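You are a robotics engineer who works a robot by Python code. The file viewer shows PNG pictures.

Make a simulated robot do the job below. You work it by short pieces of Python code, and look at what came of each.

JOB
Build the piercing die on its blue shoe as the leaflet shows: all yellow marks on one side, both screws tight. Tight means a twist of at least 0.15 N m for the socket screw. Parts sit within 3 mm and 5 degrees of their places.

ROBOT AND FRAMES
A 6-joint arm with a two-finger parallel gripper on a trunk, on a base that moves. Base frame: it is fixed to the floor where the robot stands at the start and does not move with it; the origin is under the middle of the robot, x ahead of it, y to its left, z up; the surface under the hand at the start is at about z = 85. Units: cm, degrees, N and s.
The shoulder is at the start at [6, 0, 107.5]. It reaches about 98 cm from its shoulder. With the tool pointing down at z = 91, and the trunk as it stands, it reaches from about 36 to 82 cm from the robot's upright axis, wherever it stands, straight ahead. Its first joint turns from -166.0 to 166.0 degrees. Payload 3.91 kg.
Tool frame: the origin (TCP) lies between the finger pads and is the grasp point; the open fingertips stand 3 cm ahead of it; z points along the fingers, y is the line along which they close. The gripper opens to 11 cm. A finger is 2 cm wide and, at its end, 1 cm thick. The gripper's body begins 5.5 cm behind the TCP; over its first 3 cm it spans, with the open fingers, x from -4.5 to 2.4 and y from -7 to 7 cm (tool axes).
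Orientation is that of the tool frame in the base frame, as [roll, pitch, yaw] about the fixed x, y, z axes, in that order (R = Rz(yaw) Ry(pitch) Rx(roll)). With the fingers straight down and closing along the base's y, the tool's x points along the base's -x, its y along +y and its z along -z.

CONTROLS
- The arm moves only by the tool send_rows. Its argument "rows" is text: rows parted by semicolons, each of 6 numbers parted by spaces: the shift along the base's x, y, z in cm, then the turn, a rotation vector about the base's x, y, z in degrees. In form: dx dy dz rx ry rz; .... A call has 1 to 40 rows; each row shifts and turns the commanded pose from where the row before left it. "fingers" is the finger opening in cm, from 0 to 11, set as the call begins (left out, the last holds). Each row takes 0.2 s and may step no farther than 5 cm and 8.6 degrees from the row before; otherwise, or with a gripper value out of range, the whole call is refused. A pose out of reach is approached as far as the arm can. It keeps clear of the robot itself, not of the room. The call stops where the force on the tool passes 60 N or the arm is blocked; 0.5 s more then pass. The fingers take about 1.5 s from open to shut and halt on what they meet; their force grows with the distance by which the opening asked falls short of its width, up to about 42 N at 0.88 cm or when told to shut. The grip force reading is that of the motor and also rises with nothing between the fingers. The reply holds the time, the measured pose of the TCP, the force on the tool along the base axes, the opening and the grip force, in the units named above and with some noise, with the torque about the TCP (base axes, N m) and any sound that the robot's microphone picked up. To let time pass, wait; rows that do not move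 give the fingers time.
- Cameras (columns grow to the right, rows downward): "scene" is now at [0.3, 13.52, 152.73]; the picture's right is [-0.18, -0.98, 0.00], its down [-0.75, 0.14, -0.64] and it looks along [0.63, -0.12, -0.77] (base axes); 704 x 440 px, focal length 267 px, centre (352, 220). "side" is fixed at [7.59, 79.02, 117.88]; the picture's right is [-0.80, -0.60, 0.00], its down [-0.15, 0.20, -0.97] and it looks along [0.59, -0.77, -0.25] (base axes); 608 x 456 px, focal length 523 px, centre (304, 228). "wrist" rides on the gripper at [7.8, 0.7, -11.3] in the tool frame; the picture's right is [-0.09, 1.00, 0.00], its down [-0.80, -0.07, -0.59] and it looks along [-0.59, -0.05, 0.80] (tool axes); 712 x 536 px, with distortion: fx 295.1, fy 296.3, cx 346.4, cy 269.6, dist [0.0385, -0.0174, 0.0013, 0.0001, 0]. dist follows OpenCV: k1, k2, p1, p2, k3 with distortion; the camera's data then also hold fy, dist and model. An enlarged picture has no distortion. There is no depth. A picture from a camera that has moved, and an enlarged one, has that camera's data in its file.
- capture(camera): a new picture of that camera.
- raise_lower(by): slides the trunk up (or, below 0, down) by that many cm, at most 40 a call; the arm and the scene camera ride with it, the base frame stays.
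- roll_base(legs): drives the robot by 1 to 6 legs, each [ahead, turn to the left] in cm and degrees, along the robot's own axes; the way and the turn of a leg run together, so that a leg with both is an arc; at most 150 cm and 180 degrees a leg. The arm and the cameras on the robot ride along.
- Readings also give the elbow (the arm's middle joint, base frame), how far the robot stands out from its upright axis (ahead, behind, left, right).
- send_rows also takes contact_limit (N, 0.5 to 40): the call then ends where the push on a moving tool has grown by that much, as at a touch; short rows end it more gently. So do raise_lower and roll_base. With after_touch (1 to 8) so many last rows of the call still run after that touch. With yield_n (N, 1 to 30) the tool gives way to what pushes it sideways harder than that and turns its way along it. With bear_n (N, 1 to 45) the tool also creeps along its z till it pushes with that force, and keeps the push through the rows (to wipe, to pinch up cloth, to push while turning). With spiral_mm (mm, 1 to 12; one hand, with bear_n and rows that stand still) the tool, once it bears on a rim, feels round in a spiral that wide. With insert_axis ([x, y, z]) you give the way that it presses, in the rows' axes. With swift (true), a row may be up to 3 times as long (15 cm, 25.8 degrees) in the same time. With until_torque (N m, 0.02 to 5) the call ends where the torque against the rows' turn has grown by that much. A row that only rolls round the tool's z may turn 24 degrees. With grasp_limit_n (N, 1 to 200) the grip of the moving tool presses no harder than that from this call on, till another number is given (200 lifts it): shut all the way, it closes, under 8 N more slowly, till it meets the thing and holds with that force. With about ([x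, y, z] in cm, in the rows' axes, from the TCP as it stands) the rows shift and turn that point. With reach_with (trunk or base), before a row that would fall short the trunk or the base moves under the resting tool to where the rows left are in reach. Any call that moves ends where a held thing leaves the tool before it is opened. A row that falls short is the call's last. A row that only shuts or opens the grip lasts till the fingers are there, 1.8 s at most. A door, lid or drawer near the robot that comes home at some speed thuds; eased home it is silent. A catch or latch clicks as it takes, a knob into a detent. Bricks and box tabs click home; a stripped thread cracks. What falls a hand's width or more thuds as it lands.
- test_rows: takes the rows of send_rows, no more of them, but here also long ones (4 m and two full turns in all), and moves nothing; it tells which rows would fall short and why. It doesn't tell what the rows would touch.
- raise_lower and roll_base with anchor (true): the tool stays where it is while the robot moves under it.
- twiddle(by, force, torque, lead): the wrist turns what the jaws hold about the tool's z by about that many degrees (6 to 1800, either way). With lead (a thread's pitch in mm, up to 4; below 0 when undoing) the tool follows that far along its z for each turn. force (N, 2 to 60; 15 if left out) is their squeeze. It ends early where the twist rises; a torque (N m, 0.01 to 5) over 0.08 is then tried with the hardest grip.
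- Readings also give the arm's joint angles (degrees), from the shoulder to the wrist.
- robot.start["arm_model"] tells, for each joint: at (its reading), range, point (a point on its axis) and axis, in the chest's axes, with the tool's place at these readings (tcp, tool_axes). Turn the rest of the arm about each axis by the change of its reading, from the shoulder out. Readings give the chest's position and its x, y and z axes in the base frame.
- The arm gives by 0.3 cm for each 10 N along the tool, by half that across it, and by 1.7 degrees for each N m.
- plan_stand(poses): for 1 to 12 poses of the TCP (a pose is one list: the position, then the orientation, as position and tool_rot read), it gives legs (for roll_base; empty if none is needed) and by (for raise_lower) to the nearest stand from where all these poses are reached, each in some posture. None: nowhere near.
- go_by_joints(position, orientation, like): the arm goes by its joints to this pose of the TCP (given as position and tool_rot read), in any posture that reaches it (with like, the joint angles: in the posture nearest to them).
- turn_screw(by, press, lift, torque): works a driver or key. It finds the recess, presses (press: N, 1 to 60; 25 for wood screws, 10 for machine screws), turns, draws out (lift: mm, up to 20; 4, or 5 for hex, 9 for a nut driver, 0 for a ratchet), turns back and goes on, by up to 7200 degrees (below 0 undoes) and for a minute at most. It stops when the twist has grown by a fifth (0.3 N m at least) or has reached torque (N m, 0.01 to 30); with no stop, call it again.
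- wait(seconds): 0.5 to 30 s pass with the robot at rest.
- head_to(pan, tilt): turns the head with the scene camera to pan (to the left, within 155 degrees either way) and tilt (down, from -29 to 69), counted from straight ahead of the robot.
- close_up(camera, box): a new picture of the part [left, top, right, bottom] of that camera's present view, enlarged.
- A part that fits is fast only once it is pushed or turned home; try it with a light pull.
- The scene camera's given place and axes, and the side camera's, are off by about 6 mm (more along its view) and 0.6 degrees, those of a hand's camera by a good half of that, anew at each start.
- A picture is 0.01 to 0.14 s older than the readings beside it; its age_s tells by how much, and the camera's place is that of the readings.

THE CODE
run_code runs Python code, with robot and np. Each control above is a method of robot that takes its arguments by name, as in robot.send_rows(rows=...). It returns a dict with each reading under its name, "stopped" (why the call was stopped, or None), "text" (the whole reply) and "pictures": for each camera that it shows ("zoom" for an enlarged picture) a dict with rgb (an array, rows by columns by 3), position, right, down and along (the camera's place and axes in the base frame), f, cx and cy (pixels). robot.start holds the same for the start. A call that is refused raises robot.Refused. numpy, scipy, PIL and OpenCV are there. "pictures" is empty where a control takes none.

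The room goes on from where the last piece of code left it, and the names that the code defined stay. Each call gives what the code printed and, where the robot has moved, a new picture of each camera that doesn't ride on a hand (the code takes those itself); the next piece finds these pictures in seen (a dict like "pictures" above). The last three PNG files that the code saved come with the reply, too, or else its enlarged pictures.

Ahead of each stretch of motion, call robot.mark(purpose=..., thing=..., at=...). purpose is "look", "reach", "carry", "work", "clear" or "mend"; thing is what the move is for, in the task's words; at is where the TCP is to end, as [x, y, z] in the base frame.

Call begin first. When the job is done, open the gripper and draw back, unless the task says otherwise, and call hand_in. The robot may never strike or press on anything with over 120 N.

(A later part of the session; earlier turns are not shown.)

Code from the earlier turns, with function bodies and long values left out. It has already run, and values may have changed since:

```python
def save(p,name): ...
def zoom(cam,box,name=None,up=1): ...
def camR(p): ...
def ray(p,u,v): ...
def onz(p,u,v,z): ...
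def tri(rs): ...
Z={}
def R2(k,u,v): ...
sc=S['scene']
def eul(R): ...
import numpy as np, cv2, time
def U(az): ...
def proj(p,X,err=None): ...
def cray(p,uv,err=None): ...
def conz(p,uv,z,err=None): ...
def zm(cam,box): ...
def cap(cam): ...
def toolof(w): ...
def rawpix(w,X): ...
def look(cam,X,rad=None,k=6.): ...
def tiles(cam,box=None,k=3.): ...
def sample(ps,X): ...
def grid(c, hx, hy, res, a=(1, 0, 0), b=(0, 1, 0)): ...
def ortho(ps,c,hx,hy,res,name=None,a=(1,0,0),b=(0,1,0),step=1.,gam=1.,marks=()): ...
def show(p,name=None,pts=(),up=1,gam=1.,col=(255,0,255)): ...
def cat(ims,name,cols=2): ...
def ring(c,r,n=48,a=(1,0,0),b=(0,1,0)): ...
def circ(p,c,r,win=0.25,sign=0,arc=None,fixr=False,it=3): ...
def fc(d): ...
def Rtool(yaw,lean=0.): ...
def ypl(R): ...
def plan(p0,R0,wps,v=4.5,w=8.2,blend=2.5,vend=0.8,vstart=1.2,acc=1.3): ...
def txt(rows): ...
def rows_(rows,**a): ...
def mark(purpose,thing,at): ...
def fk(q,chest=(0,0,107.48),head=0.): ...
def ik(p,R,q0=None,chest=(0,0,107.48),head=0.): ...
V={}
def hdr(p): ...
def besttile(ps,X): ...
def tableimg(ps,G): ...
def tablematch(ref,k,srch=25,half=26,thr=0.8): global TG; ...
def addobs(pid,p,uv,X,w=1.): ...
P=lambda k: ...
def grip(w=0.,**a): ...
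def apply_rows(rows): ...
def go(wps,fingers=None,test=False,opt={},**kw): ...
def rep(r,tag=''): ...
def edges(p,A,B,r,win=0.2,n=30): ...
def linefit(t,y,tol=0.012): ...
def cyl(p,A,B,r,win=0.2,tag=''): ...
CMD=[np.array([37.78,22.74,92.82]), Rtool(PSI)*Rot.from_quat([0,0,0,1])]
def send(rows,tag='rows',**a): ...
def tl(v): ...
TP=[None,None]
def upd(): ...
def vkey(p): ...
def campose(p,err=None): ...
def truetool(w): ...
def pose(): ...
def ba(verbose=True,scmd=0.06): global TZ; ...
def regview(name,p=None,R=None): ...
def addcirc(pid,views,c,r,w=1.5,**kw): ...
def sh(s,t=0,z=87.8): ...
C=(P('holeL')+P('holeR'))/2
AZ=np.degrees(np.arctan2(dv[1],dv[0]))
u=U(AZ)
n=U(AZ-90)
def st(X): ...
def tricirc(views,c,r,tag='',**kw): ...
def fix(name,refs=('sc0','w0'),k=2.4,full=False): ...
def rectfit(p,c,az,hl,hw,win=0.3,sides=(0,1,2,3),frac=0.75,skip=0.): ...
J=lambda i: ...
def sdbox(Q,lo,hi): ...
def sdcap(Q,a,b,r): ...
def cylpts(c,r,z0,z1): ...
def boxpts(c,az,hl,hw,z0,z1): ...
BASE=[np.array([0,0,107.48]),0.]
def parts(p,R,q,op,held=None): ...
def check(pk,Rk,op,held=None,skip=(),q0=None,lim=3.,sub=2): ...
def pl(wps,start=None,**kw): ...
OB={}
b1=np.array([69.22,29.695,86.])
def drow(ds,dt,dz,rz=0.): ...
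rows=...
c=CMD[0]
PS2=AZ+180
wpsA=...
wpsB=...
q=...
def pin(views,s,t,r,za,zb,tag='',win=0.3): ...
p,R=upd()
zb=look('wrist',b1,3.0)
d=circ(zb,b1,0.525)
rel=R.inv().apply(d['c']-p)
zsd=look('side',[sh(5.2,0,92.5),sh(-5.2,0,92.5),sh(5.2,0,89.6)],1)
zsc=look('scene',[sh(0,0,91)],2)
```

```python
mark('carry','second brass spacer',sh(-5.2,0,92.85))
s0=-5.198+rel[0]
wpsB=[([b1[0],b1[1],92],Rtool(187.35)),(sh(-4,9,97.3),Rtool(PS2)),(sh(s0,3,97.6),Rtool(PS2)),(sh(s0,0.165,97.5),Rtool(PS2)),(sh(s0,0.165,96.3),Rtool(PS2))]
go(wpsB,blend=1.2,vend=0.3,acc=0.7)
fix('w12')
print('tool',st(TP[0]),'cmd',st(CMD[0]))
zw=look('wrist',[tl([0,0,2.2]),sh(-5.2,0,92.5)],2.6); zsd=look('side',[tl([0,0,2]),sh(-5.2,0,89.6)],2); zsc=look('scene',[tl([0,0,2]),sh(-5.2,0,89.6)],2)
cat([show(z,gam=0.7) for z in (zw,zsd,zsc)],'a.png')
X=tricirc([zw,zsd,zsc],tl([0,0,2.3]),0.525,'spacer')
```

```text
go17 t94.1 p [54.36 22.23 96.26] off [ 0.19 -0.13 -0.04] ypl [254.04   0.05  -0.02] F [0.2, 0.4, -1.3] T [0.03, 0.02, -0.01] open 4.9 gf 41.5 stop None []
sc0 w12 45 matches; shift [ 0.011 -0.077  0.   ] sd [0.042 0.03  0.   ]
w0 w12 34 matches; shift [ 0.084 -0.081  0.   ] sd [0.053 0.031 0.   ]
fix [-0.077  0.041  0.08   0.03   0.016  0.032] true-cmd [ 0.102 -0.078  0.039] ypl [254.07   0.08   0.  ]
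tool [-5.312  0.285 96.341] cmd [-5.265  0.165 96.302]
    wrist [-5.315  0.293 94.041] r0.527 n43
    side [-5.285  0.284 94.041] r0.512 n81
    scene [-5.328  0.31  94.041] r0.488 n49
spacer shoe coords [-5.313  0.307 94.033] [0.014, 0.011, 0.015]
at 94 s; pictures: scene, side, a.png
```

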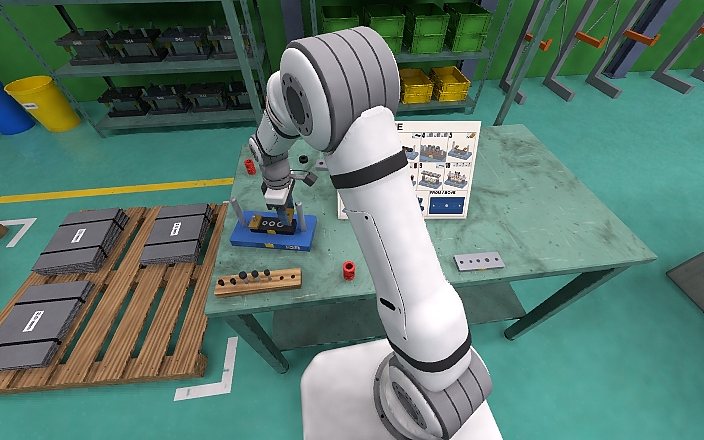

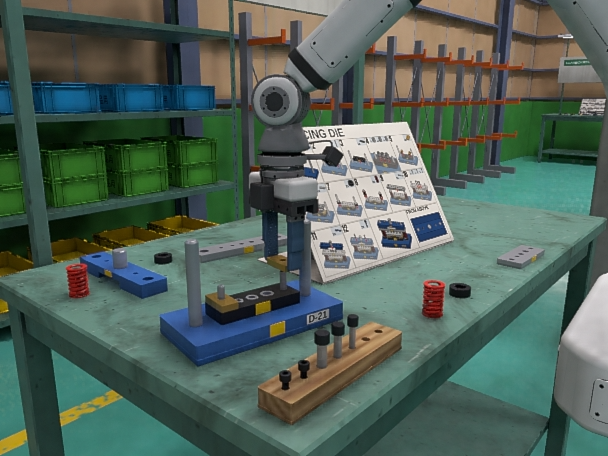

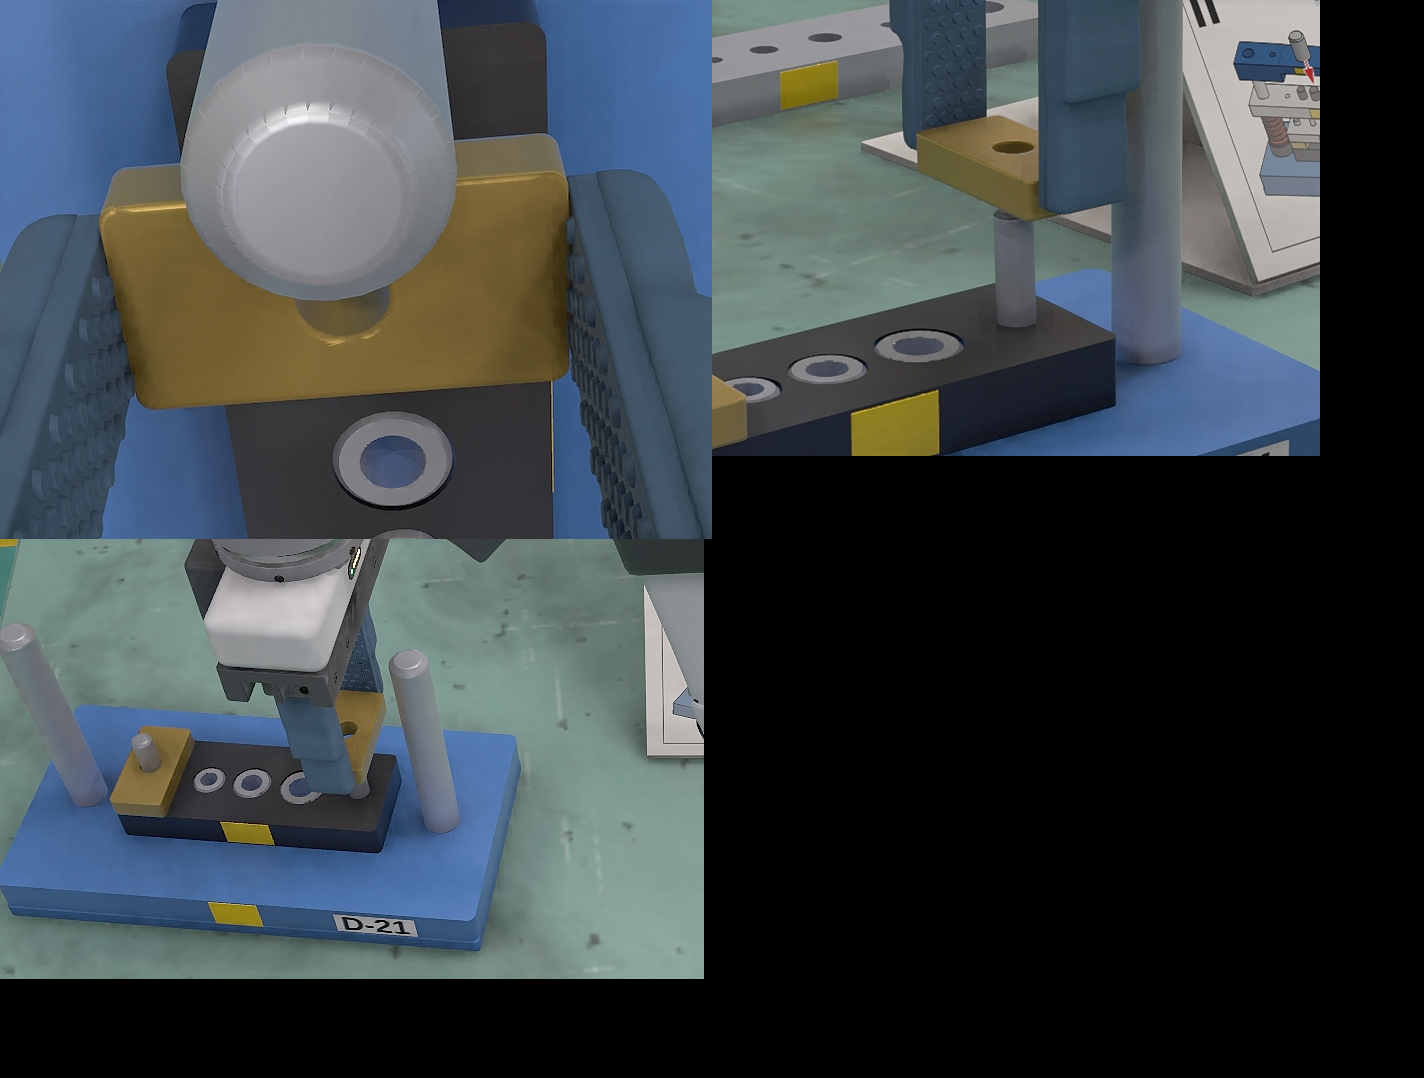

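```python
rows=[drow(0.11,-0.13,-0.15),drow(0,0,-0.2),drow(0,0,-0.3),drow(0,0,-0.3),drow(0,0,-0.35)]+[drow(0,-0.038,-0.34)]*6+[drow(0,0,-0.12)]*2
r=send(rows,contact_limit=9)
upd(); print('tool',st(TP[0]),'cmd',st(CMD[0]))
zsd=look('side',[sh(5.2,0,92.5),sh(-5.2,0,92.5),sh(5.2,0,89.6)],2); zsc=look('scene',[tl([0,0,2]),sh(5.2,0,89.6)],2)
cat([show(z,gam=0.7) for z in (zsd,zsc)],'a.png')
s1_,s2_=P('str1'),P('str2'); sc_=(s1_+s2_)/2; dv=s1_-s2_; saz=np.degrees(np.arctan2(dv[1],dv[0])); print(sc_,saz,np.linalg.norm(dv))
print(rectfit(V['w4'],sc_,saz,6.6,2.4,sides=(0,1,3)),rectfit(V['w0'],sc_,saz,6.6,2.4))
```

```text
rows13 t96.9 p [53.93 22.5  92.89] off [ 0.08 -0.05  0.17] ypl [254.05   0.15  -0.07] F [-0.5, -0.2, 0.8] T [-0.05, 0.0, 0.0] open 4.9 gf 42.1 stop None []
tool [-5.188 -0.107 92.892] cmd [-5.159 -0.195 92.722]
[ 33.594 -29.85   86.192] 84.77000097246514 10.436631486287313
[(0, 0.025, 84.78, 40), (1, 0.114, 84.74, 23), (3, 0.095, 84.75, 23)] [(0, 0.015, 84.76, 36), (2, 0.012, 84.86, 35), (3, 0.109, 84.78, 40)]
at 97 s; pictures: scene, side, a.png
```

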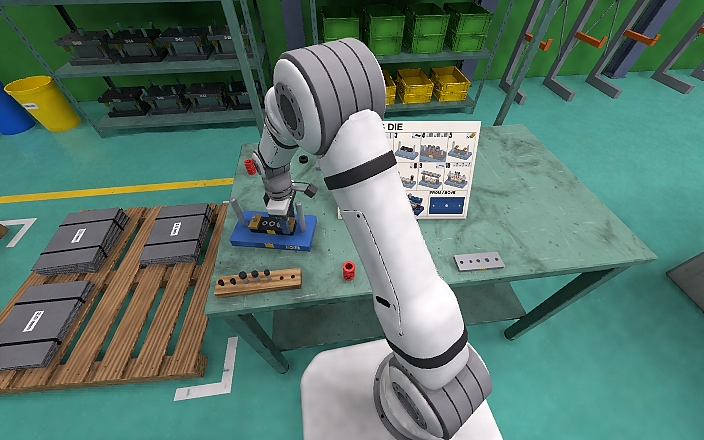

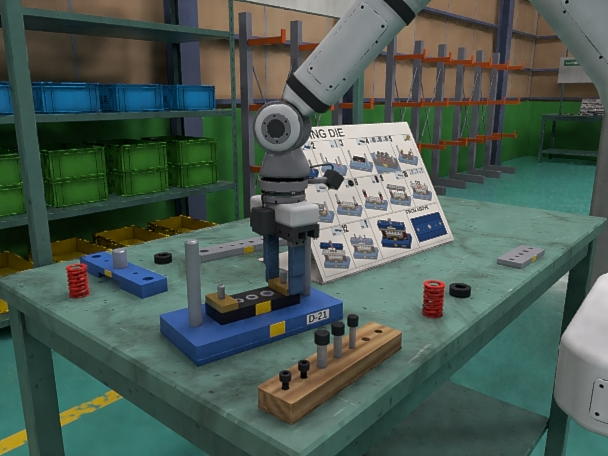

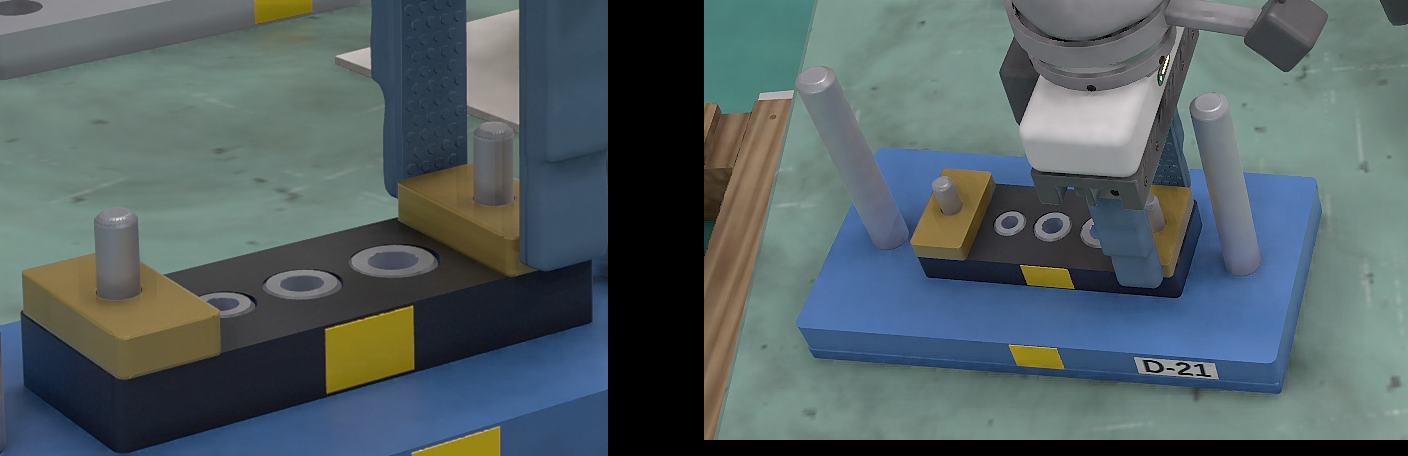

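```python
c=CMD[0]
OB['spacers']=np.concatenate([boxpts(sh(s),AZ,1.3,2.5,89.6,90.6) for s in (5.2,-5.2)])
wpsA=[([c[0],c[1],96.8],Rtool(PS2)),(sh(-5.2,-9.5,97),Rtool(PS2)),([sc_[0],sc_[1]+0.05,93.5],Rtool(saz+180)),([sc_[0],sc_[1]+0.05,88.25],Rtool(saz+180))]
q=check(*pl(wpsA,blend=1.5),6.6)
mark('clear','second brass spacer',sh(-5.2,0,96.8))
grip(6.6)
mark('reach','stripper plate',[sc_[0],sc_[1],88.25])
go(wpsA,blend=1.5,vend=0.5,acc=1.0)
p,R=upd(); zb=look('wrist',[s2_,s1_],2.5); d=circ(zb,s2_,0.525,win=0.35); rel=R.inv().apply(d['c']-p); print(fc(d),rel,rectfit(zb,d['c']+5.2*U(saz),saz,6.6,2.5,sides=(1,2,3)))
show(zb,'a.png')
zsd=look('side',[sh(5.2,0,92.5),sh(-5.2,0,92.5),sh(5.2,0,89.6)],1); zsc=look('scene',[sh(0,0,91)],2)
aR,_=pin([zsd,zsc],-5.2,0.0,0.5,92.2,91.1,'dowR'); aL,_=pin([zsd,zsc],5.2,0.0,0.5,92.2,91.1,'dowL')
pin([look('side',[sh(9.2,0,94)],6),zsc],9.2,0.0,0.9,98.5,90,'pilL');pin([look('side',[sh(-9.2,0,94)],6),zsc],-9.2,0.0,0.9,98.5,90,'pilR')
cat([show(z,gam=0.7) for z in (zsd,zsc)],'b.png')
```

```text
rows 20 ik err 0.00 q min [ -32.   11.    0.  104.   -0.   24. -132.] max [ 47.  34.   0. 139.  -0.  46. -43.] max step [7. 4. 0. 6. 0. 3. 8.]
   [(('finger', 'spacers'), (0.6, 0.0)), (('finger', 'die'), (0.62, 0.0)), (('body', 'pilR'), (0.77, 1.0)), (('finger', 'dowR'), (1.25, 2.5)), (('finger', 'shoe'), (1.92, 0.0)), (('finger', 'pilR'), (1.95, 3.0)), (('finger', 'sprN'), (2.71, 9.0))]
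grip t97.7 p [53.98 22.44 92.82] off [ 0.13 -0.11  0.1 ] ypl [254.06   0.16  -0.07] F [0.0, -0.2, 0.1] T [-0.03, 0.01, -0.01] open 6.6 gf 0.0 stop None ['mean force: [-0.13, -0.37, 0.12]']
go21 t102.3 p [ 33.58 -29.99  88.36] off [-0.01 -0.19  0.11] ypl [264.8   -0.1   -0.03] F [-0.1, -0.2, -0.2] T [0.03, 0.01, -0.04] open 6.6 gf 0.0 stop None []
[ 33.102 -34.988  86.176] r0.529 n90 e0.003 [5.017 0.024 2.189] [(1, 0.028, 84.81, 40), (2, 0.017, 84.82, 40), (3, 0.023, 84.8, 40)]
     side dir [-0.77 -0.63  0.  ] offA 0.052 offB 0.041 r 0.502 n 27
     scene dir [ 0.16 -0.99  0.  ] offA -0.109 offB -0.112 r 0.498 n 13
dowR at 92.2 [-5.154 -0.158] at 91.1 [-5.146 -0.149]
     side dir [-0.69 -0.73  0.  ] offA -0.021 offB -0.016 r 0.496 n 30
     scene dir [ 0.32 -0.95  0.  ] offA -0.013 offB 0.009 r 0.506 n 18
dowL at 92.2 [5.22  0.007] at 91.1 [5.205 0.024]
     side dir [-0.65 -0.76  0.  ] offA -0.004 offB -0.001 r 0.894 n 26
     scene dir [ 0.37 -0.93  0.  ] offA 0.009 offB -0.002 r 0.904 n 24
pilL at 98.5 [9.198 0.012] at 90 [ 9.202 -0.002]
     side dir [-0.8 -0.6  0. ] offA 0.004 offB 0.010 r 0.899 n 21
     scene dir [ 0.09 -1.    0.  ] offA -0.000 offB 0.008 r 0.899 n 26
pilR at 98.5 [-9.202 -0.005] at 90 [-9.21  -0.004]
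at 102 s; pictures: scene, side, a.png, b.png
```

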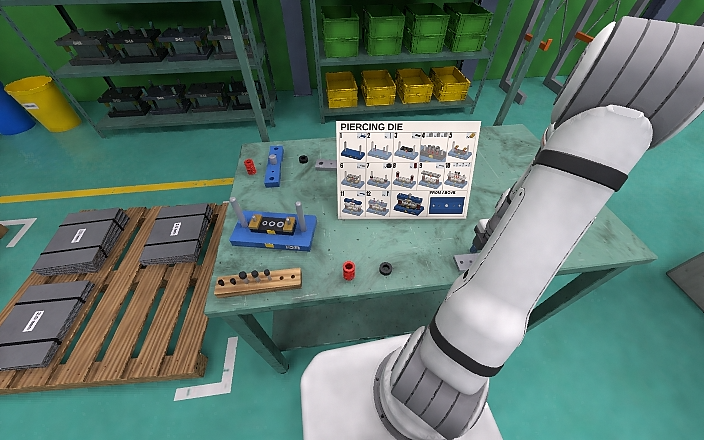

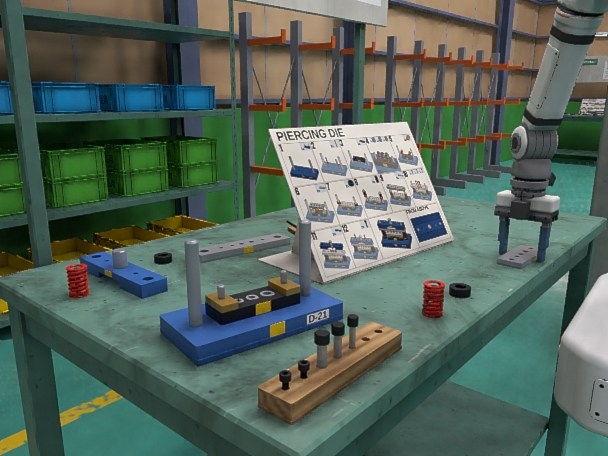

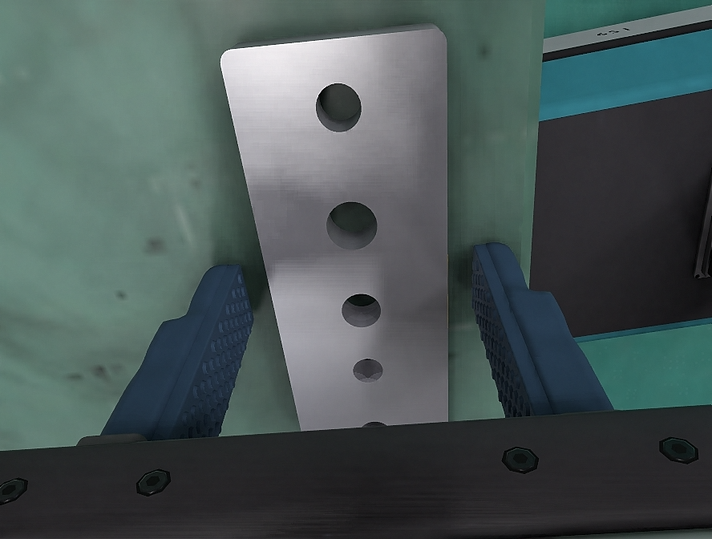

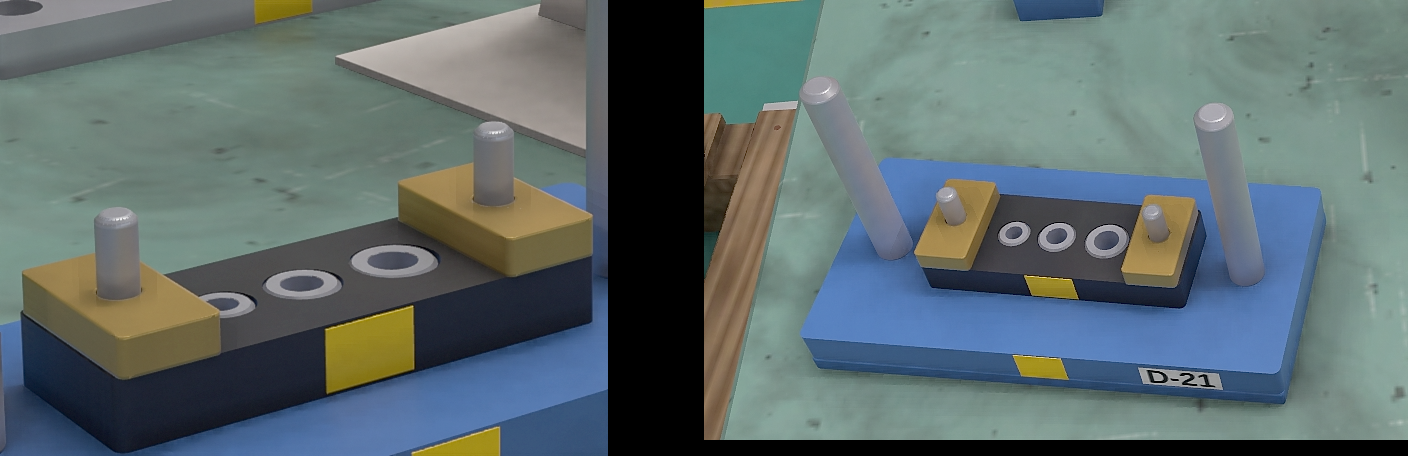

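```python
grip(0.)
mark('carry','stripper plate',sh(-0.18,0,93.9))
c=CMD[0]; Y=PS2-0.9
wpsB=[([c[0],c[1],93.5],Rtool(saz+180)),([41,12,98],Rtool(PS2+3)),(sh(-0.15,-10.5,98),Rtool(Y)),(sh(-0.15,-0.1,97.8),Rtool(Y)),(sh(-0.15,-0.1,96.45),Rtool(Y))]
q=check(*pl(wpsB,blend=1.3,vend=0.3,acc=0.8),5,held=lambda Q:sdbox(Q,[-6.8,-2.5,2.1],[6.4,2.5,3.3]))
```

```text
grip t103.9 p [ 33.6  -29.96  88.33] off [ 0.01 -0.15  0.08] ypl [264.76  -0.13  -0.03] F [-1.3, -1.1, 0.5] T [-0.28, 0.1, -0.06] open 4.97 gf 41.9 stop None ['mean force: [-0.27, 0.22, 0.05]']
rows 22 ik err 0.00 q min [ -36.    9.    0.   96.   -0.   24. -132.] max [ 47.  35.   0. 140.   0.  50. -37.] max step [8. 4. 0. 6. 0. 3. 9.]
   [(('held', 'dowL'), (0.65, 22.0)), (('held', 'dowR'), (0.65, 22.0)), (('held', 'pilL'), (1.67, 21.0)), (('held', 'pilR'), (1.75, 19.5)), (('held', 'spacers'), (2.55, 22.0))]
at 104 s; pictures: scene, side
```

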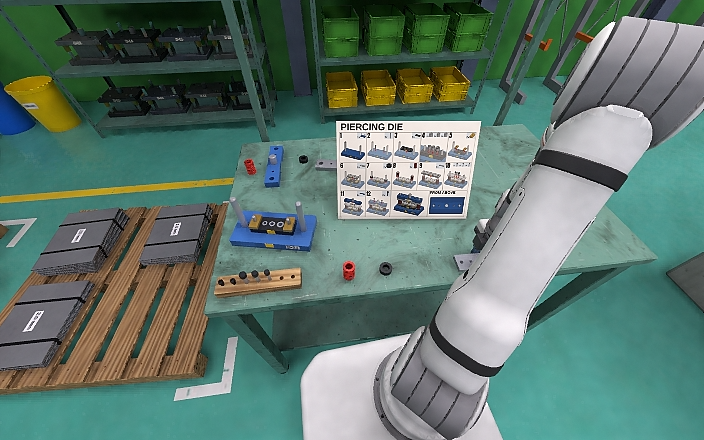

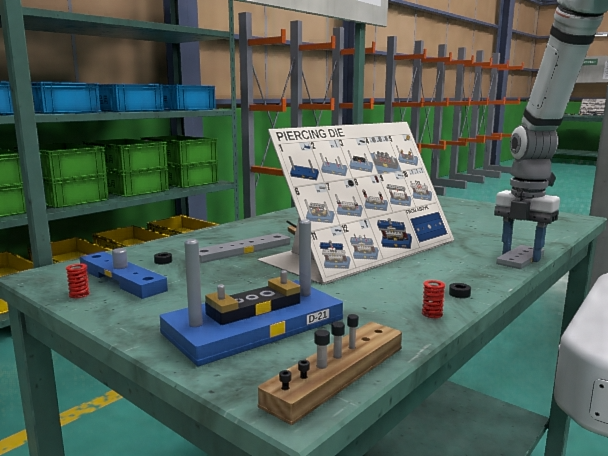

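```python
go(wpsB,blend=1.3,vend=0.3,acc=0.8)
fix('w13')
print('tool',st(TP[0]),'cmd',st(CMD[0]))
zsd=look('side',[sh(6.6,0,95),sh(-6.6,0,95),sh(5.2,0,89.6)],1); zsc=look('scene',[sh(0,0,93)],2); zw=look('wrist',[sh(-5.2,0,94.3),sh(2.5,0,94.3)],1.5)
cat([show(z,gam=0.8) for z in (zw,zsd,zsc)],'a.png')
zt=TP[0][2]-2.15
for s,r in ((5.2,.525),(2.5,.425),(0.3,.525),(-2.3,.625),(-5.2,.525)): tricirc([zw,zsd,zsc],sh(s,-0.05,zt),r,s)
```

```text
go22 t108.8 p [55.4  27.05 96.56] off [ 0.07 -0.3   0.11] ypl [253.11  -0.04  -0.27] F [0.5, -0.3, -6.8] T [0.0, 0.01, -0.04] open 4.97 gf 41.6 stop None []
sc0 w13 40 matches; shift [ 0.159 -0.212  0.   ] sd [0.03  0.039 0.   ]
w0 w13 33 matches; shift [ 0.154 -0.217  0.   ] sd [0.024 0.026 0.   ]
fix [-0.05   0.161  0.025  0.077  0.192  0.025] true-cmd [-0.018 -0.118  0.131] ypl [253.13  -0.02  -0.07]
tool [-0.269 -0.082 96.583] cmd [-0.151 -0.097 96.452]
    side [ 4.985 -0.01  94.433] r0.413 n47
    scene [ 5.131  0.141 94.433] r0.518 n88
5.2 shoe coords [ 5.031  0.007 94.494] [0.074, 0.074]
    wrist [ 2.45  -0.016 94.433] r0.471 n89
    side [ 2.181  0.261 94.433] r0.464 n85
    scene [ 2.725 -0.18  94.433] r0.536 n39
2.5 shoe coords [ 2.505 -0.151 94.536] [0.169, 0.102, 0.201]
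    wrist [ 0.226 -0.051 94.433] r0.571 n90
    side [-0.016  0.21  94.433] r0.561 n85
    scene [ 0.202  0.052 94.433] r0.551 n56
0.3 shoe coords [ 0.149 -0.056 94.545] [0.008, 0.01, 0.011]
    wrist [-2.399 -0.094 94.433] r0.670 n67
    side [-2.453 -0.124 94.433] r0.589 n50
    scene [-2.397 -0.003 94.433] r0.659 n84
-2.3 shoe coords [-2.433 -0.092 94.468] [0.018, 0.052, 0.046]
    wrist [-5.327 -0.14  94.433] r0.530 n90
    side [-5.507  0.072 94.433] r0.518 n78
    scene [-5.314 -0.052 94.433] r0.518 n85
-5.2 shoe coords [-5.351 -0.144 94.525] [0.006, 0.009, 0.011]
at 109 s; pictures: scene, side, a.png
```

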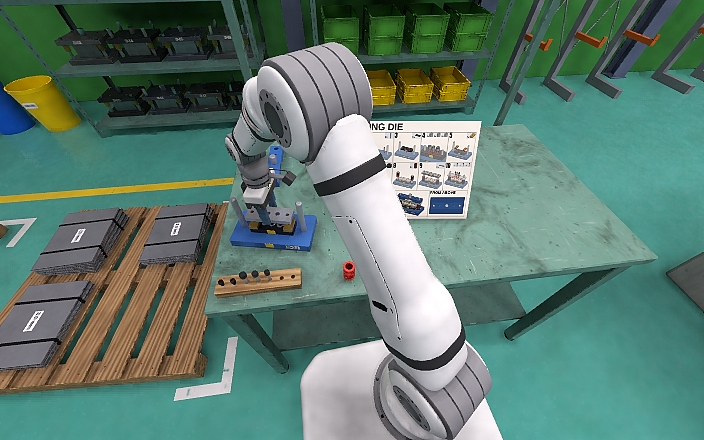

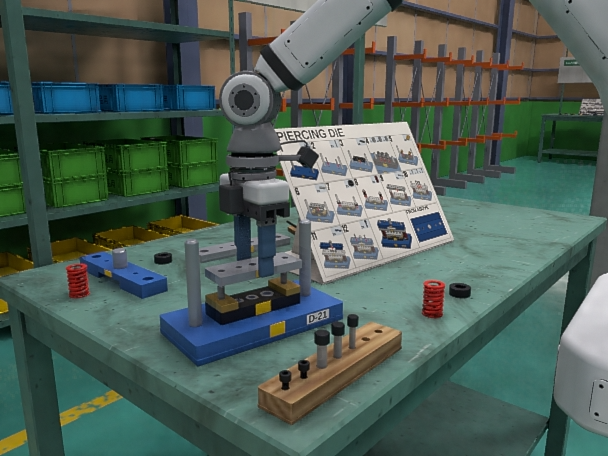

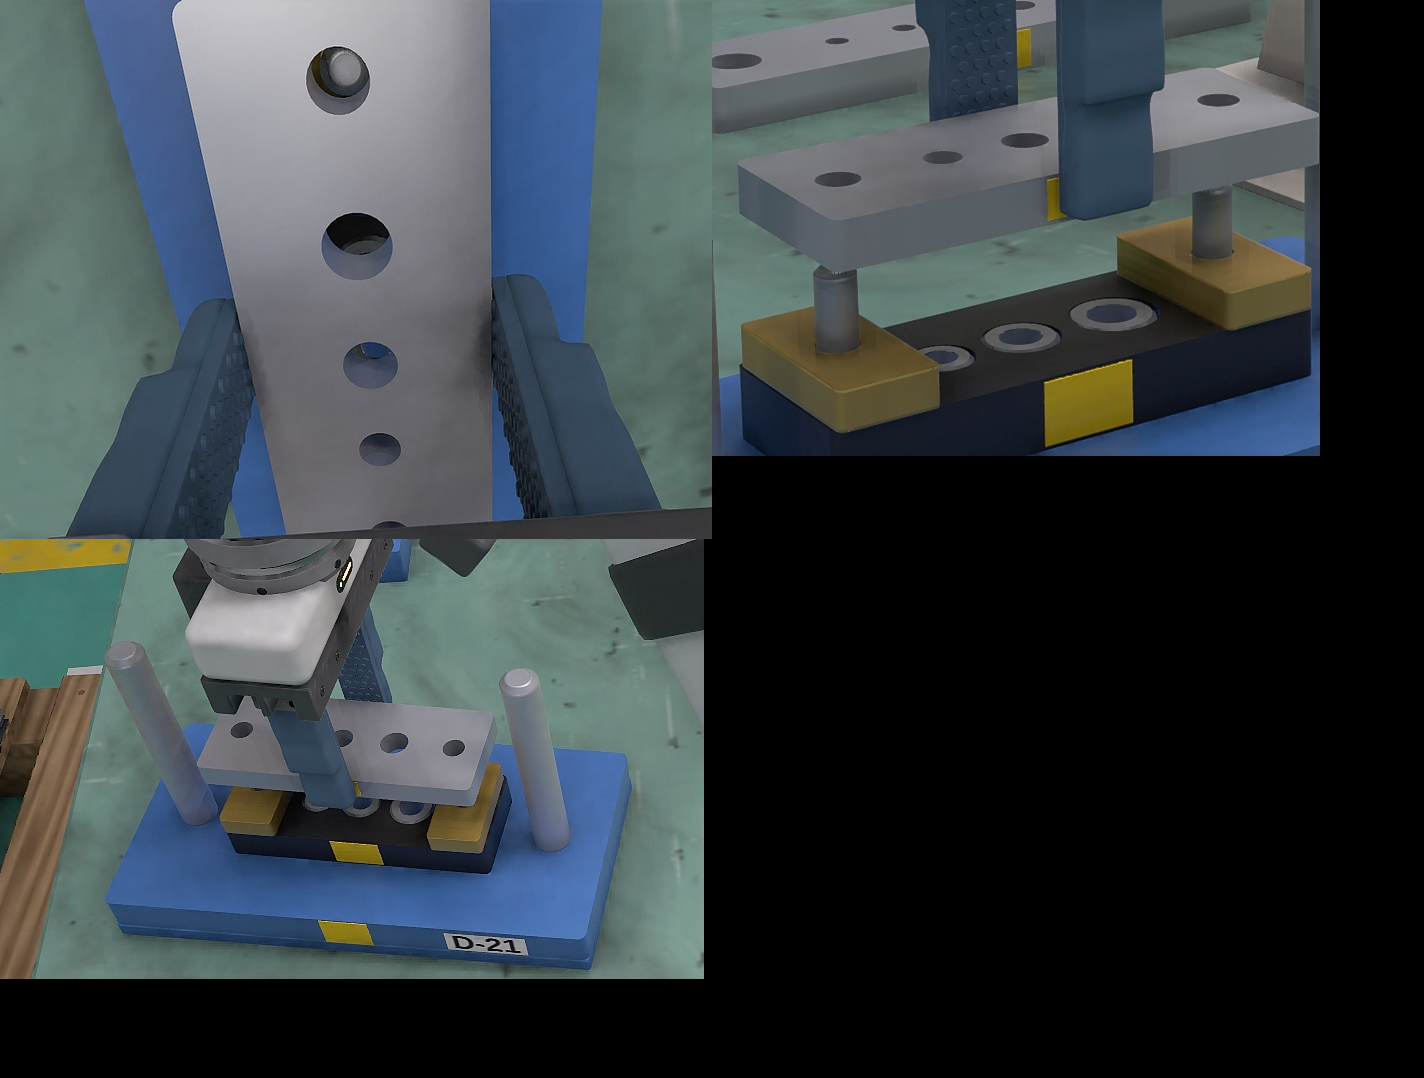

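```python
rows=[drow(0.17,-0.01,-0.2),drow(0,0,-0.3),drow(0,0,-0.3),drow(0,0,-0.3),drow(0,0,-0.3)]+[drow(-0.005,0.017,-0.3,0.23)]*4+[drow(0,0,-0.15)]*3
r=send(rows,contact_limit=10)
fix('w14'); print('tool',st(TP[0]),'cmd',st(CMD[0]))
zsd=look('side',[sh(6.6,0,93),sh(-6.6,0,93),sh(5.2,0,89.6)],1); zsc=look('scene',[sh(0,0,92)],2); zw=look('wrist',[sh(-5.2,0,91.8),sh(2.5,0,91.8)],1.5)
cat([show(z,gam=0.8) for z in (zw,zsd,zsc)],'a.png')
for s,r_ in ((2.5,.475),(0.3,.575),(-2.3,.675)): tricirc([zw,zsd],sh(s,0,91.8),r_,s)
```

```text
rows12 t111.5 p [55.41 27.44 93.9 ] off [-0.01 -0.04  0.49] ypl [254.12  -0.11  -0.04] F [-1.3, -1.8, 3.9] T [0.24, 0.05, -0.01] open 4.97 gf 41.9 stop None []
sc0 w14 34 matches; shift [0.045 0.096 0.   ] sd [0.05 0.03 0.  ]
w0 w14 25 matches; shift [-0.016  0.097  0.   ] sd [0.033 0.022 0.   ]
fix [ 0.023 -0.068 -0.052 -0.009  0.065 -0.026] true-cmd [ 0.004 -0.107  0.437] ypl [254.09  -0.14   0.02]
tool [-0.1   -0.007 93.839] cmd [ 0.001 -0.04  93.402]
    wrist [ 2.524  0.001 91.8  ] r0.465 n90
    side [ 2.521 -0.01  91.8  ] r0.462 n89
2.5 shoe coords [ 2.521 -0.002 91.8  ] [0.004, 0.004]
    wrist [ 0.324  0.003 91.8  ] r0.565 n85
    side [ 0.32  -0.007 91.8  ] r0.559 n82
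0.3 shoe coords [ 0.32  0.   91.8 ] [0.004, 0.004]
    wrist [-2.28   0.005 91.8  ] r0.666 n89
at 112 s; pictures: scene, side, a.png
```

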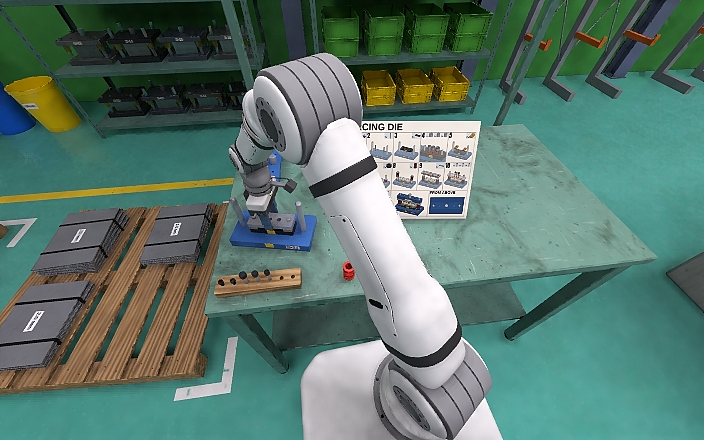

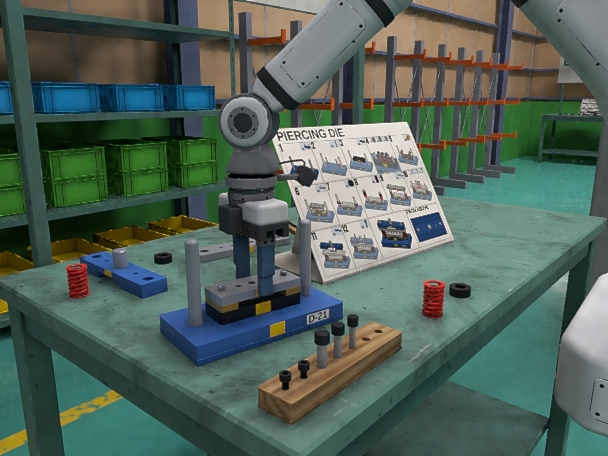

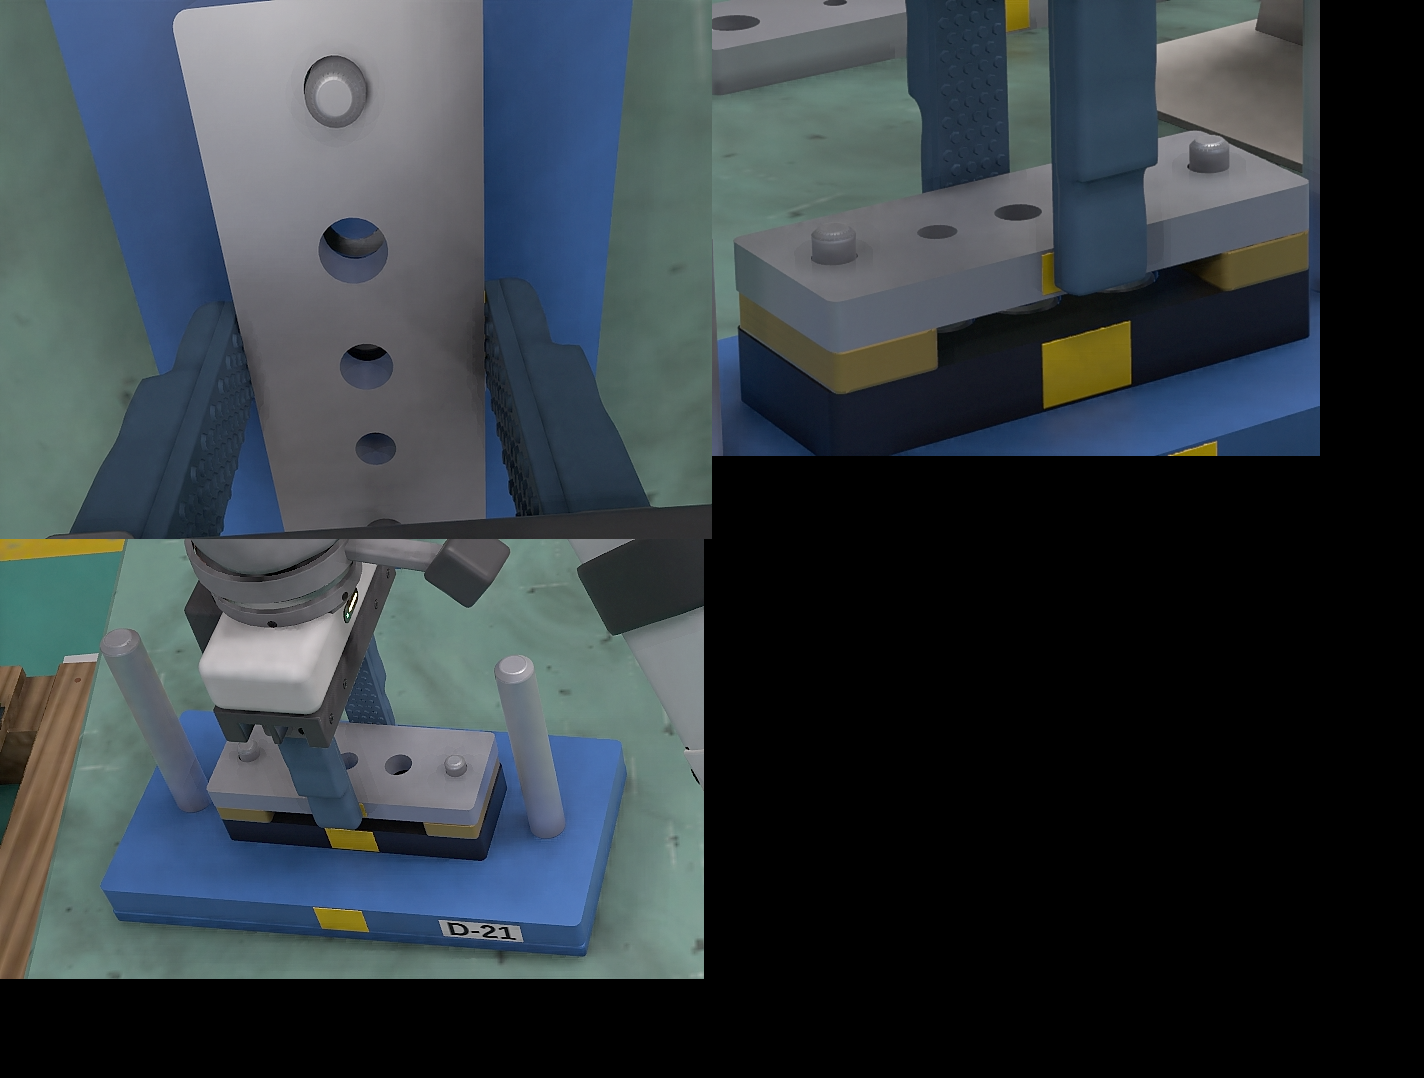

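```python
for k in ('sc_under','sd_under'): Z[k]['cam']='scene' if k[1]=='c' else 'side'
o,d=cray(Z['sc_under'],[478/2,413/2]); print('shelf FL corner cands',[np.round(conz(Z['sc_under'],[478/2,413/2],z),1) for z in (15,20,25,30)])
print('shelf FR',tri([cray(sc,[524.5,312]),cray(Z['sd_under'],[803/2,905/2])]), [np.round(conz(sc,[524.5,312],z),1) for z in (15,20,25,30)])
print('leg',conz(Z['sc_under'],[505/2,541/2],1.5),conz(Z['sc_under'],[458/2,546/2],1.5),conz(sc,[507,337],0))
w1=V['w1']; print('base top cands',[np.round(conz(besttile(w1,np.array([31.4,17.,85]))[1],besttile(w1,np.array([31.4,17.,85]))[2],z),1) for z in (10,15,20,25)],campose(w1[0])[0])
# punch plate
ppc=np.array([83.4,0.8,86.6])
for s,r_ in ((9.2,.95),(5.2,.4),(2.5,.425),(0.3,.525),(-2.3,.625),(-5.2,.4),(-9.2,.95)):
    c=P('ppL')+(s-9.2)*U(74.7); c[2]=86.6
    print(s,[fc(circ(besttile(V[v],c)[1],c,r_,win=0.35)) for v in ('w5','w11','sd0') if besttile(V[v],c)])
cat([ortho(V[v],ppc,5,13,0.02,step=2) for v in ('w5','w11','sd0')],'a.png',1)
```

```text
shelf FL corner cands [array([40.7, 39.8, 15. ]), array([39.3, 38.9, 20. ]), array([37.8, 37.9, 25. ]), array([36.4, 37. , 30. ])]
shelf FR (array([  41.235, -102.941,   -9.801]), [0.762, 0.762]) [array([ 35.7, -85.1,  15. ]), array([ 34.5, -81.5,  20. ]), array([ 33.2, -77.9,  25. ]), array([ 31.9, -74.3,  30. ])]
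leg [33.983 40.331  1.5  ] [34.353 44.252  1.5  ] [ 28.84  -78.296   0.   ]
base top cands [array([21.6, 21.2, 10. ]), array([22.3, 21. , 15. ]), array([22.9, 20.7, 20. ]), array([23.6, 20.4, 25. ])] [ 34.68   15.575 110.219]
9.2 ['[85.645  9.613 86.6  ] r0.920 n47 e0.009', '[85.661  9.617 86.6  ] r0.925 n65 e0.012']
5.2 ['[84.641  5.735 86.6  ] r0.410 n75 e0.009', '[84.649  5.741 86.6  ] r0.405 n52 e0.011']
2.5 ['[83.96   3.133 86.6  ] r0.418 n89 e0.009', '[83.947  3.149 86.6  ] r0.403 n54 e0.011']
0.3 ['[83.402  1.003 86.6  ] r0.519 n88 e0.009', '[83.409  0.999 86.6  ] r0.514 n52 e0.012']
-2.3 ['[82.75  -1.519 86.6  ] r0.607 n62 e0.012']
-5.2 ['[82.023 -4.368 86.6  ] r0.386 n47 e0.009']
-9.2 ['[81.01  -8.196 86.6  ] r0.911 n53 e0.010']
at 112 s; pictures: a.png
```

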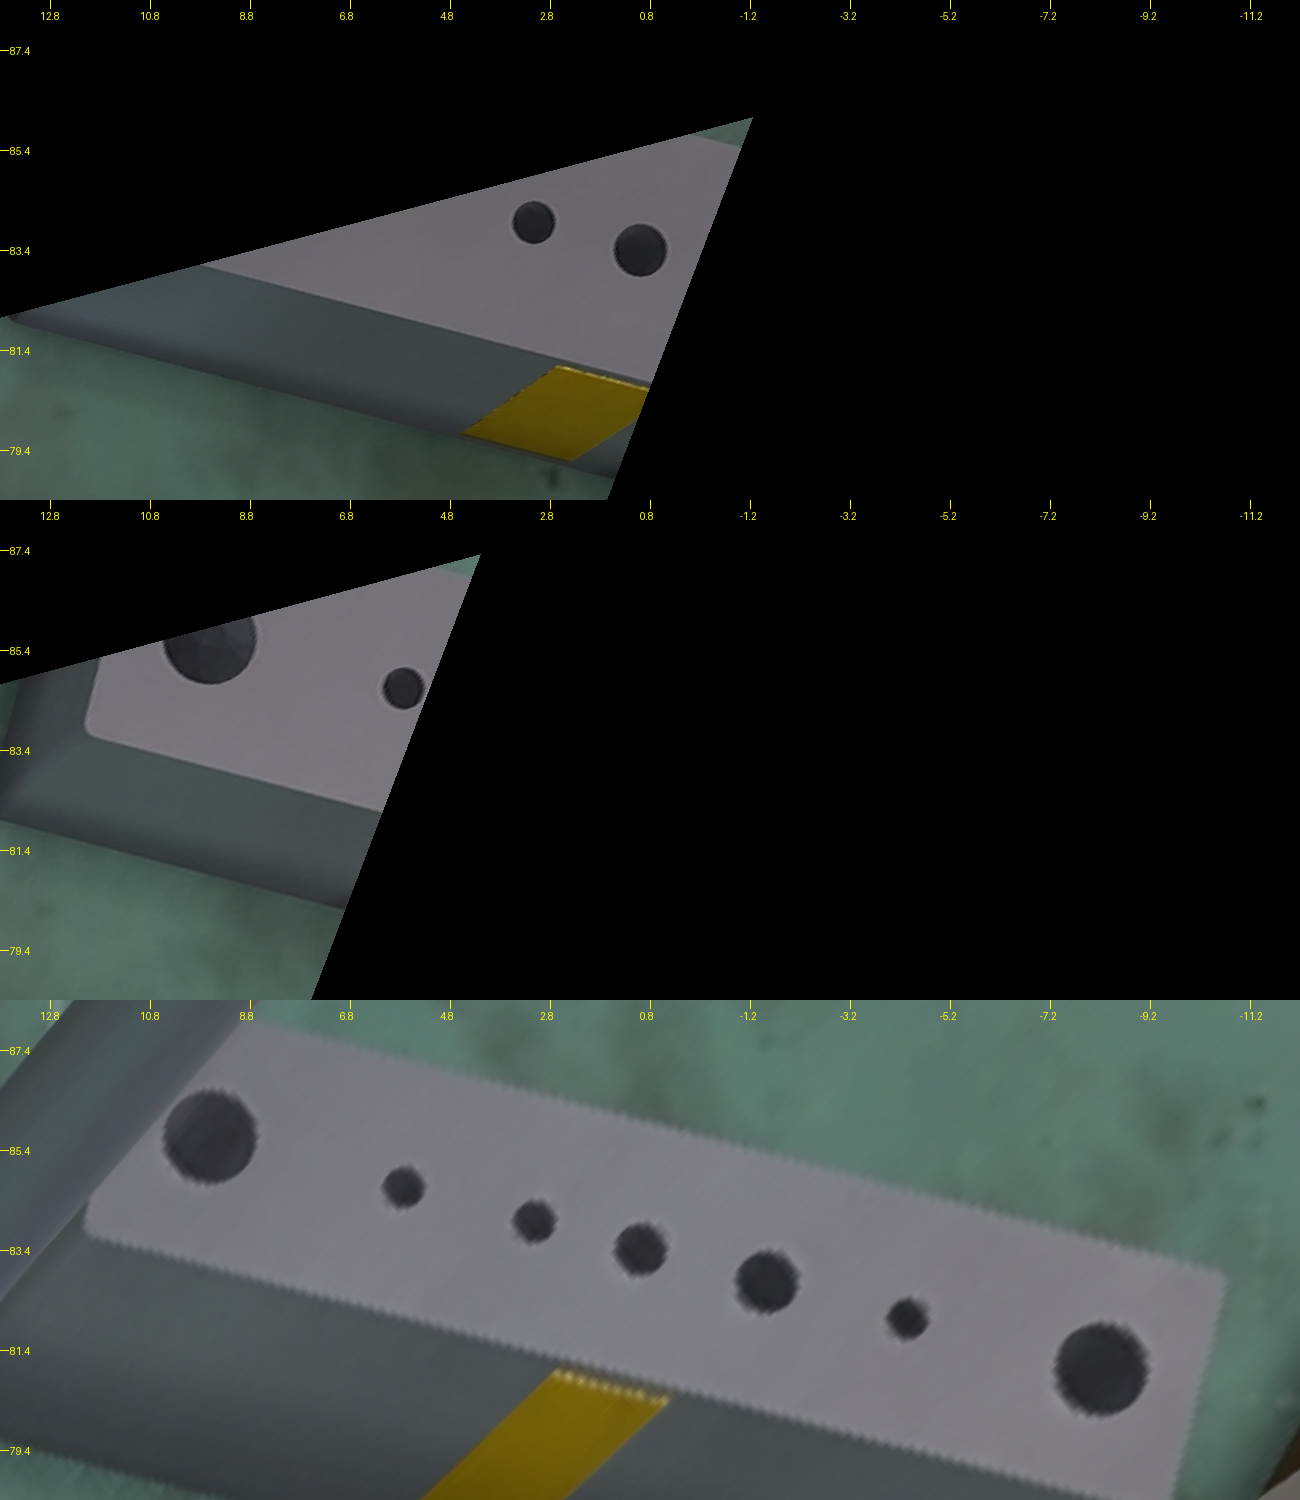

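```python
ppc=np.array([83.33,0.71,86.6]); paz=75.4
OB['pp']=boxpts(ppc,paz,11.2,2.3,85,86.6)
OB['strip']=boxpts(C,AZ,6.6,2.5,90.6,91.8)
OB['key']=boxpts([85,-17.5],0,6,3,85,88.5)
def tcp_for(G,R,g): return np.array(G,float)-R.apply(g)
def clr(p,R,op,q0,skip=(),lim=4.):
    q,e=ik(p,R,q0,*BASE); out=[]
    for a,f in parts(p,R,q,op).items():
        for b,Q in OB.items():
            if b in skip: continue
            d=f(Q).min()
            if d<lim: out.append((a,b,round(float(d),1)))
    return np.round(q),round(e,2),sorted(out,key=lambda x:x[2])
for bx,by,bz in ((7.5,0,0),(8.5,0,0),(7.5,0,-5),(7.5,0,8),(7.5,7.5,0)):
    BASE[0]=np.array([bx,by,107.48+bz])
    for th in (30,35,40,45):
        R=Rtool(paz,th); p=tcp_for([ppc[0],ppc[1],85.2+np.sin(np.radians(th))+0.2],R,[0,0,2.7])
        print((bx,by,bz),th,clr(p,R,6.4,[-10,70,0,30,-30,70,100],skip=('pp','colF')))
BASE[0]=np.array([0,0,107.48])
for name,G,psi in (('colF',P('colF'),190),('sprF',P('sprF'),203)):
    for th in (30,34,38,42):
        R=Rtool(psi,th); p=tcp_for([G[0],G[1],85.9 if name=='colF' else 88.5],R,[0,0,2.5]); print(name,th,clr(p,R,5.2,[-10,70,0,30,0,70,0],skip=(name,)))
```

```text
(7.5, 0, 0) 30 (array([ -9.,  69.,   0.,  46., -28.,  79., 123.]), 0.0, [('forearm', 'leaf', 0.4), ('finger', 'leaf', 3.4)])
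(7.5, 0, 0) 35 (array([-11.,  71.,   0.,  43., -32.,  84., 124.]), 0.0, [('forearm', 'leaf', 1.4), ('finger', 'leaf', 3.4)])
(7.5, 0, 0) 40 (array([-12.,  74.,   0.,  38., -35.,  88., 124.]), 0.0, [('forearm', 'leaf', 2.3), ('finger', 'leaf', 3.4)])
(7.5, 0, 0) 45 (array([-13.,  78.,   0.,  33., -39.,  93., 124.]), 0.0, [('forearm', 'leaf', 3.0), ('finger', 'leaf', 3.4)])
(8.5, 0, 0) 30 (array([ -9.,  67.,   0.,  51., -28.,  77., 124.]), 0.0, [('forearm', 'leaf', 0.6), ('finger', 'leaf', 3.4)])
(8.5, 0, 0) 35 (array([-11.,  69.,   0.,  48., -32.,  81., 125.]), 0.0, [('forearm', 'leaf', 1.5), ('finger', 'leaf', 3.4)])
(8.5, 0, 0) 40 (array([-12.,  72.,   0.,  44., -35.,  86., 126.]), 0.0, [('forearm', 'leaf', 2.4), ('finger', 'leaf', 3.4)])
(8.5, 0, 0) 45 (array([-13.,  75.,   0.,  40., -39.,  90., 126.]), 0.0, [('forearm', 'leaf', 3.2), ('finger', 'leaf', 3.4)])
(7.5, 0, -5) 30 (array([ -9.,  65.,   0.,  46., -27.,  83., 121.]), 0.0, [('forearm', 'leaf', 0.2), ('finger', 'leaf', 3.4)])
(7.5, 0, -5) 35 (array([-11.,  68.,   0.,  43., -31.,  87., 122.]), 0.0, [('forearm', 'leaf', 1.2), ('finger', 'leaf', 3.4)])
(7.5, 0, -5) 40 (array([-12.,  70.,   0.,  39., -35.,  91., 122.]), 0.0, [('forearm', 'leaf', 2.1), ('finger', 'leaf', 3.4)])
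(7.5, 0, -5) 45 (array([-13.,  74.,   0.,  34., -39.,  95., 122.]), 0.0, [('forearm', 'leaf', 2.8), ('finger', 'leaf', 3.4)])
(7.5, 0, 8) 30 (array([ -9.,  77.,   0.,  43., -28.,  75., 125.]), 0.0, [('forearm', 'leaf', 0.9), ('finger', 'leaf', 3.4)])
(7.5, 0, 8) 35 (array([-11.,  80.,   0.,  39., -32.,  80., 126.]), 0.0, [('forearm', 'leaf', 1.7), ('finger', 'leaf', 3.4)])
(7.5, 0, 8) 40 (array([-12.,  83.,   0.,  33., -35.,  86., 126.]), 0.0, [('forearm', 'leaf', 2.5), ('finger', 'leaf', 3.4)])
(7.5, 0, 8) 45 (array([-13.,  88.,   0.,  24., -39.,  92., 124.]), 0.0, [('forearm', 'leaf', 3.1), ('finger', 'leaf', 3.4)])
(7.5, 7.5, 0) 30 (array([ -3.,  67.,   0.,  50., -29.,  75., 119.]), 0.0, [('forearm', 'leaf', 2.0), ('finger', 'leaf', 3.4)])
(7.5, 7.5, 0) 35 (array([ -5.,  69.,   0.,  48., -34.,  79., 121.]), 0.0, [('forearm', 'leaf', 3.1), ('finger', 'leaf', 3.4)])
(7.5, 7.5, 0) 40 (array([ -6.,  71.,   0.,  45., -37.,  82., 122.]), 0.0, [('finger', 'leaf', 3.4)])
(7.5, 7.5, 0) 45 (array([ -7.,  74.,   0.,  41., -41.,  86., 123.]), 0.0, [('finger', 'leaf', 3.4)])
colF 30 (array([-11.,  71.,   0.,  42.,  -1.,  37.,   2.]), 0.0, [('finger', 'pp', 1.2), ('forearm', 'leaf', 2.9)])
colF 34 (array([-11.,  68.,   0.,  49.,  -1.,  28.,   2.]), 0.0, [('finger', 'pp', 1.1), ('forearm', 'leaf', 2.8)])
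colF 38 (array([-11.,  67.,   0.,  55.,  -2.,  21.,   3.]), 0.0, [('finger', 'pp', 1.0), ('forearm', 'leaf', 2.6)])
colF 42 (array([-11.,  65.,   0.,  59.,  -3.,  14.,   4.]), 0.0, [('finger', 'pp', 0.9), ('forearm', 'leaf', 2.5), ('body', 'pp', 3.6)])
sprF 30 (array([-24.,  84.,   0.,  11.,  -1.,  55.,   1.]), 0.07, [('finger', 'top', 2.7)])
sprF 34 (array([-24.,  75.,   0.,  32.,  -1.,  39.,   2.]), 0.0, [('finger', 'top', 2.7)])
sprF 38 (array([-24.,  71.,   0.,  41.,  -2.,  30.,   2.]), 0.0, [('finger', 'top', 2.6)])
sprF 42 (array([-24.,  69.,   0.,  47.,  -2.,  22.,   3.]), 0.0, [('finger', 'top', 2.4)])
at 112 s; pictures: none, as the robot has not moved
```

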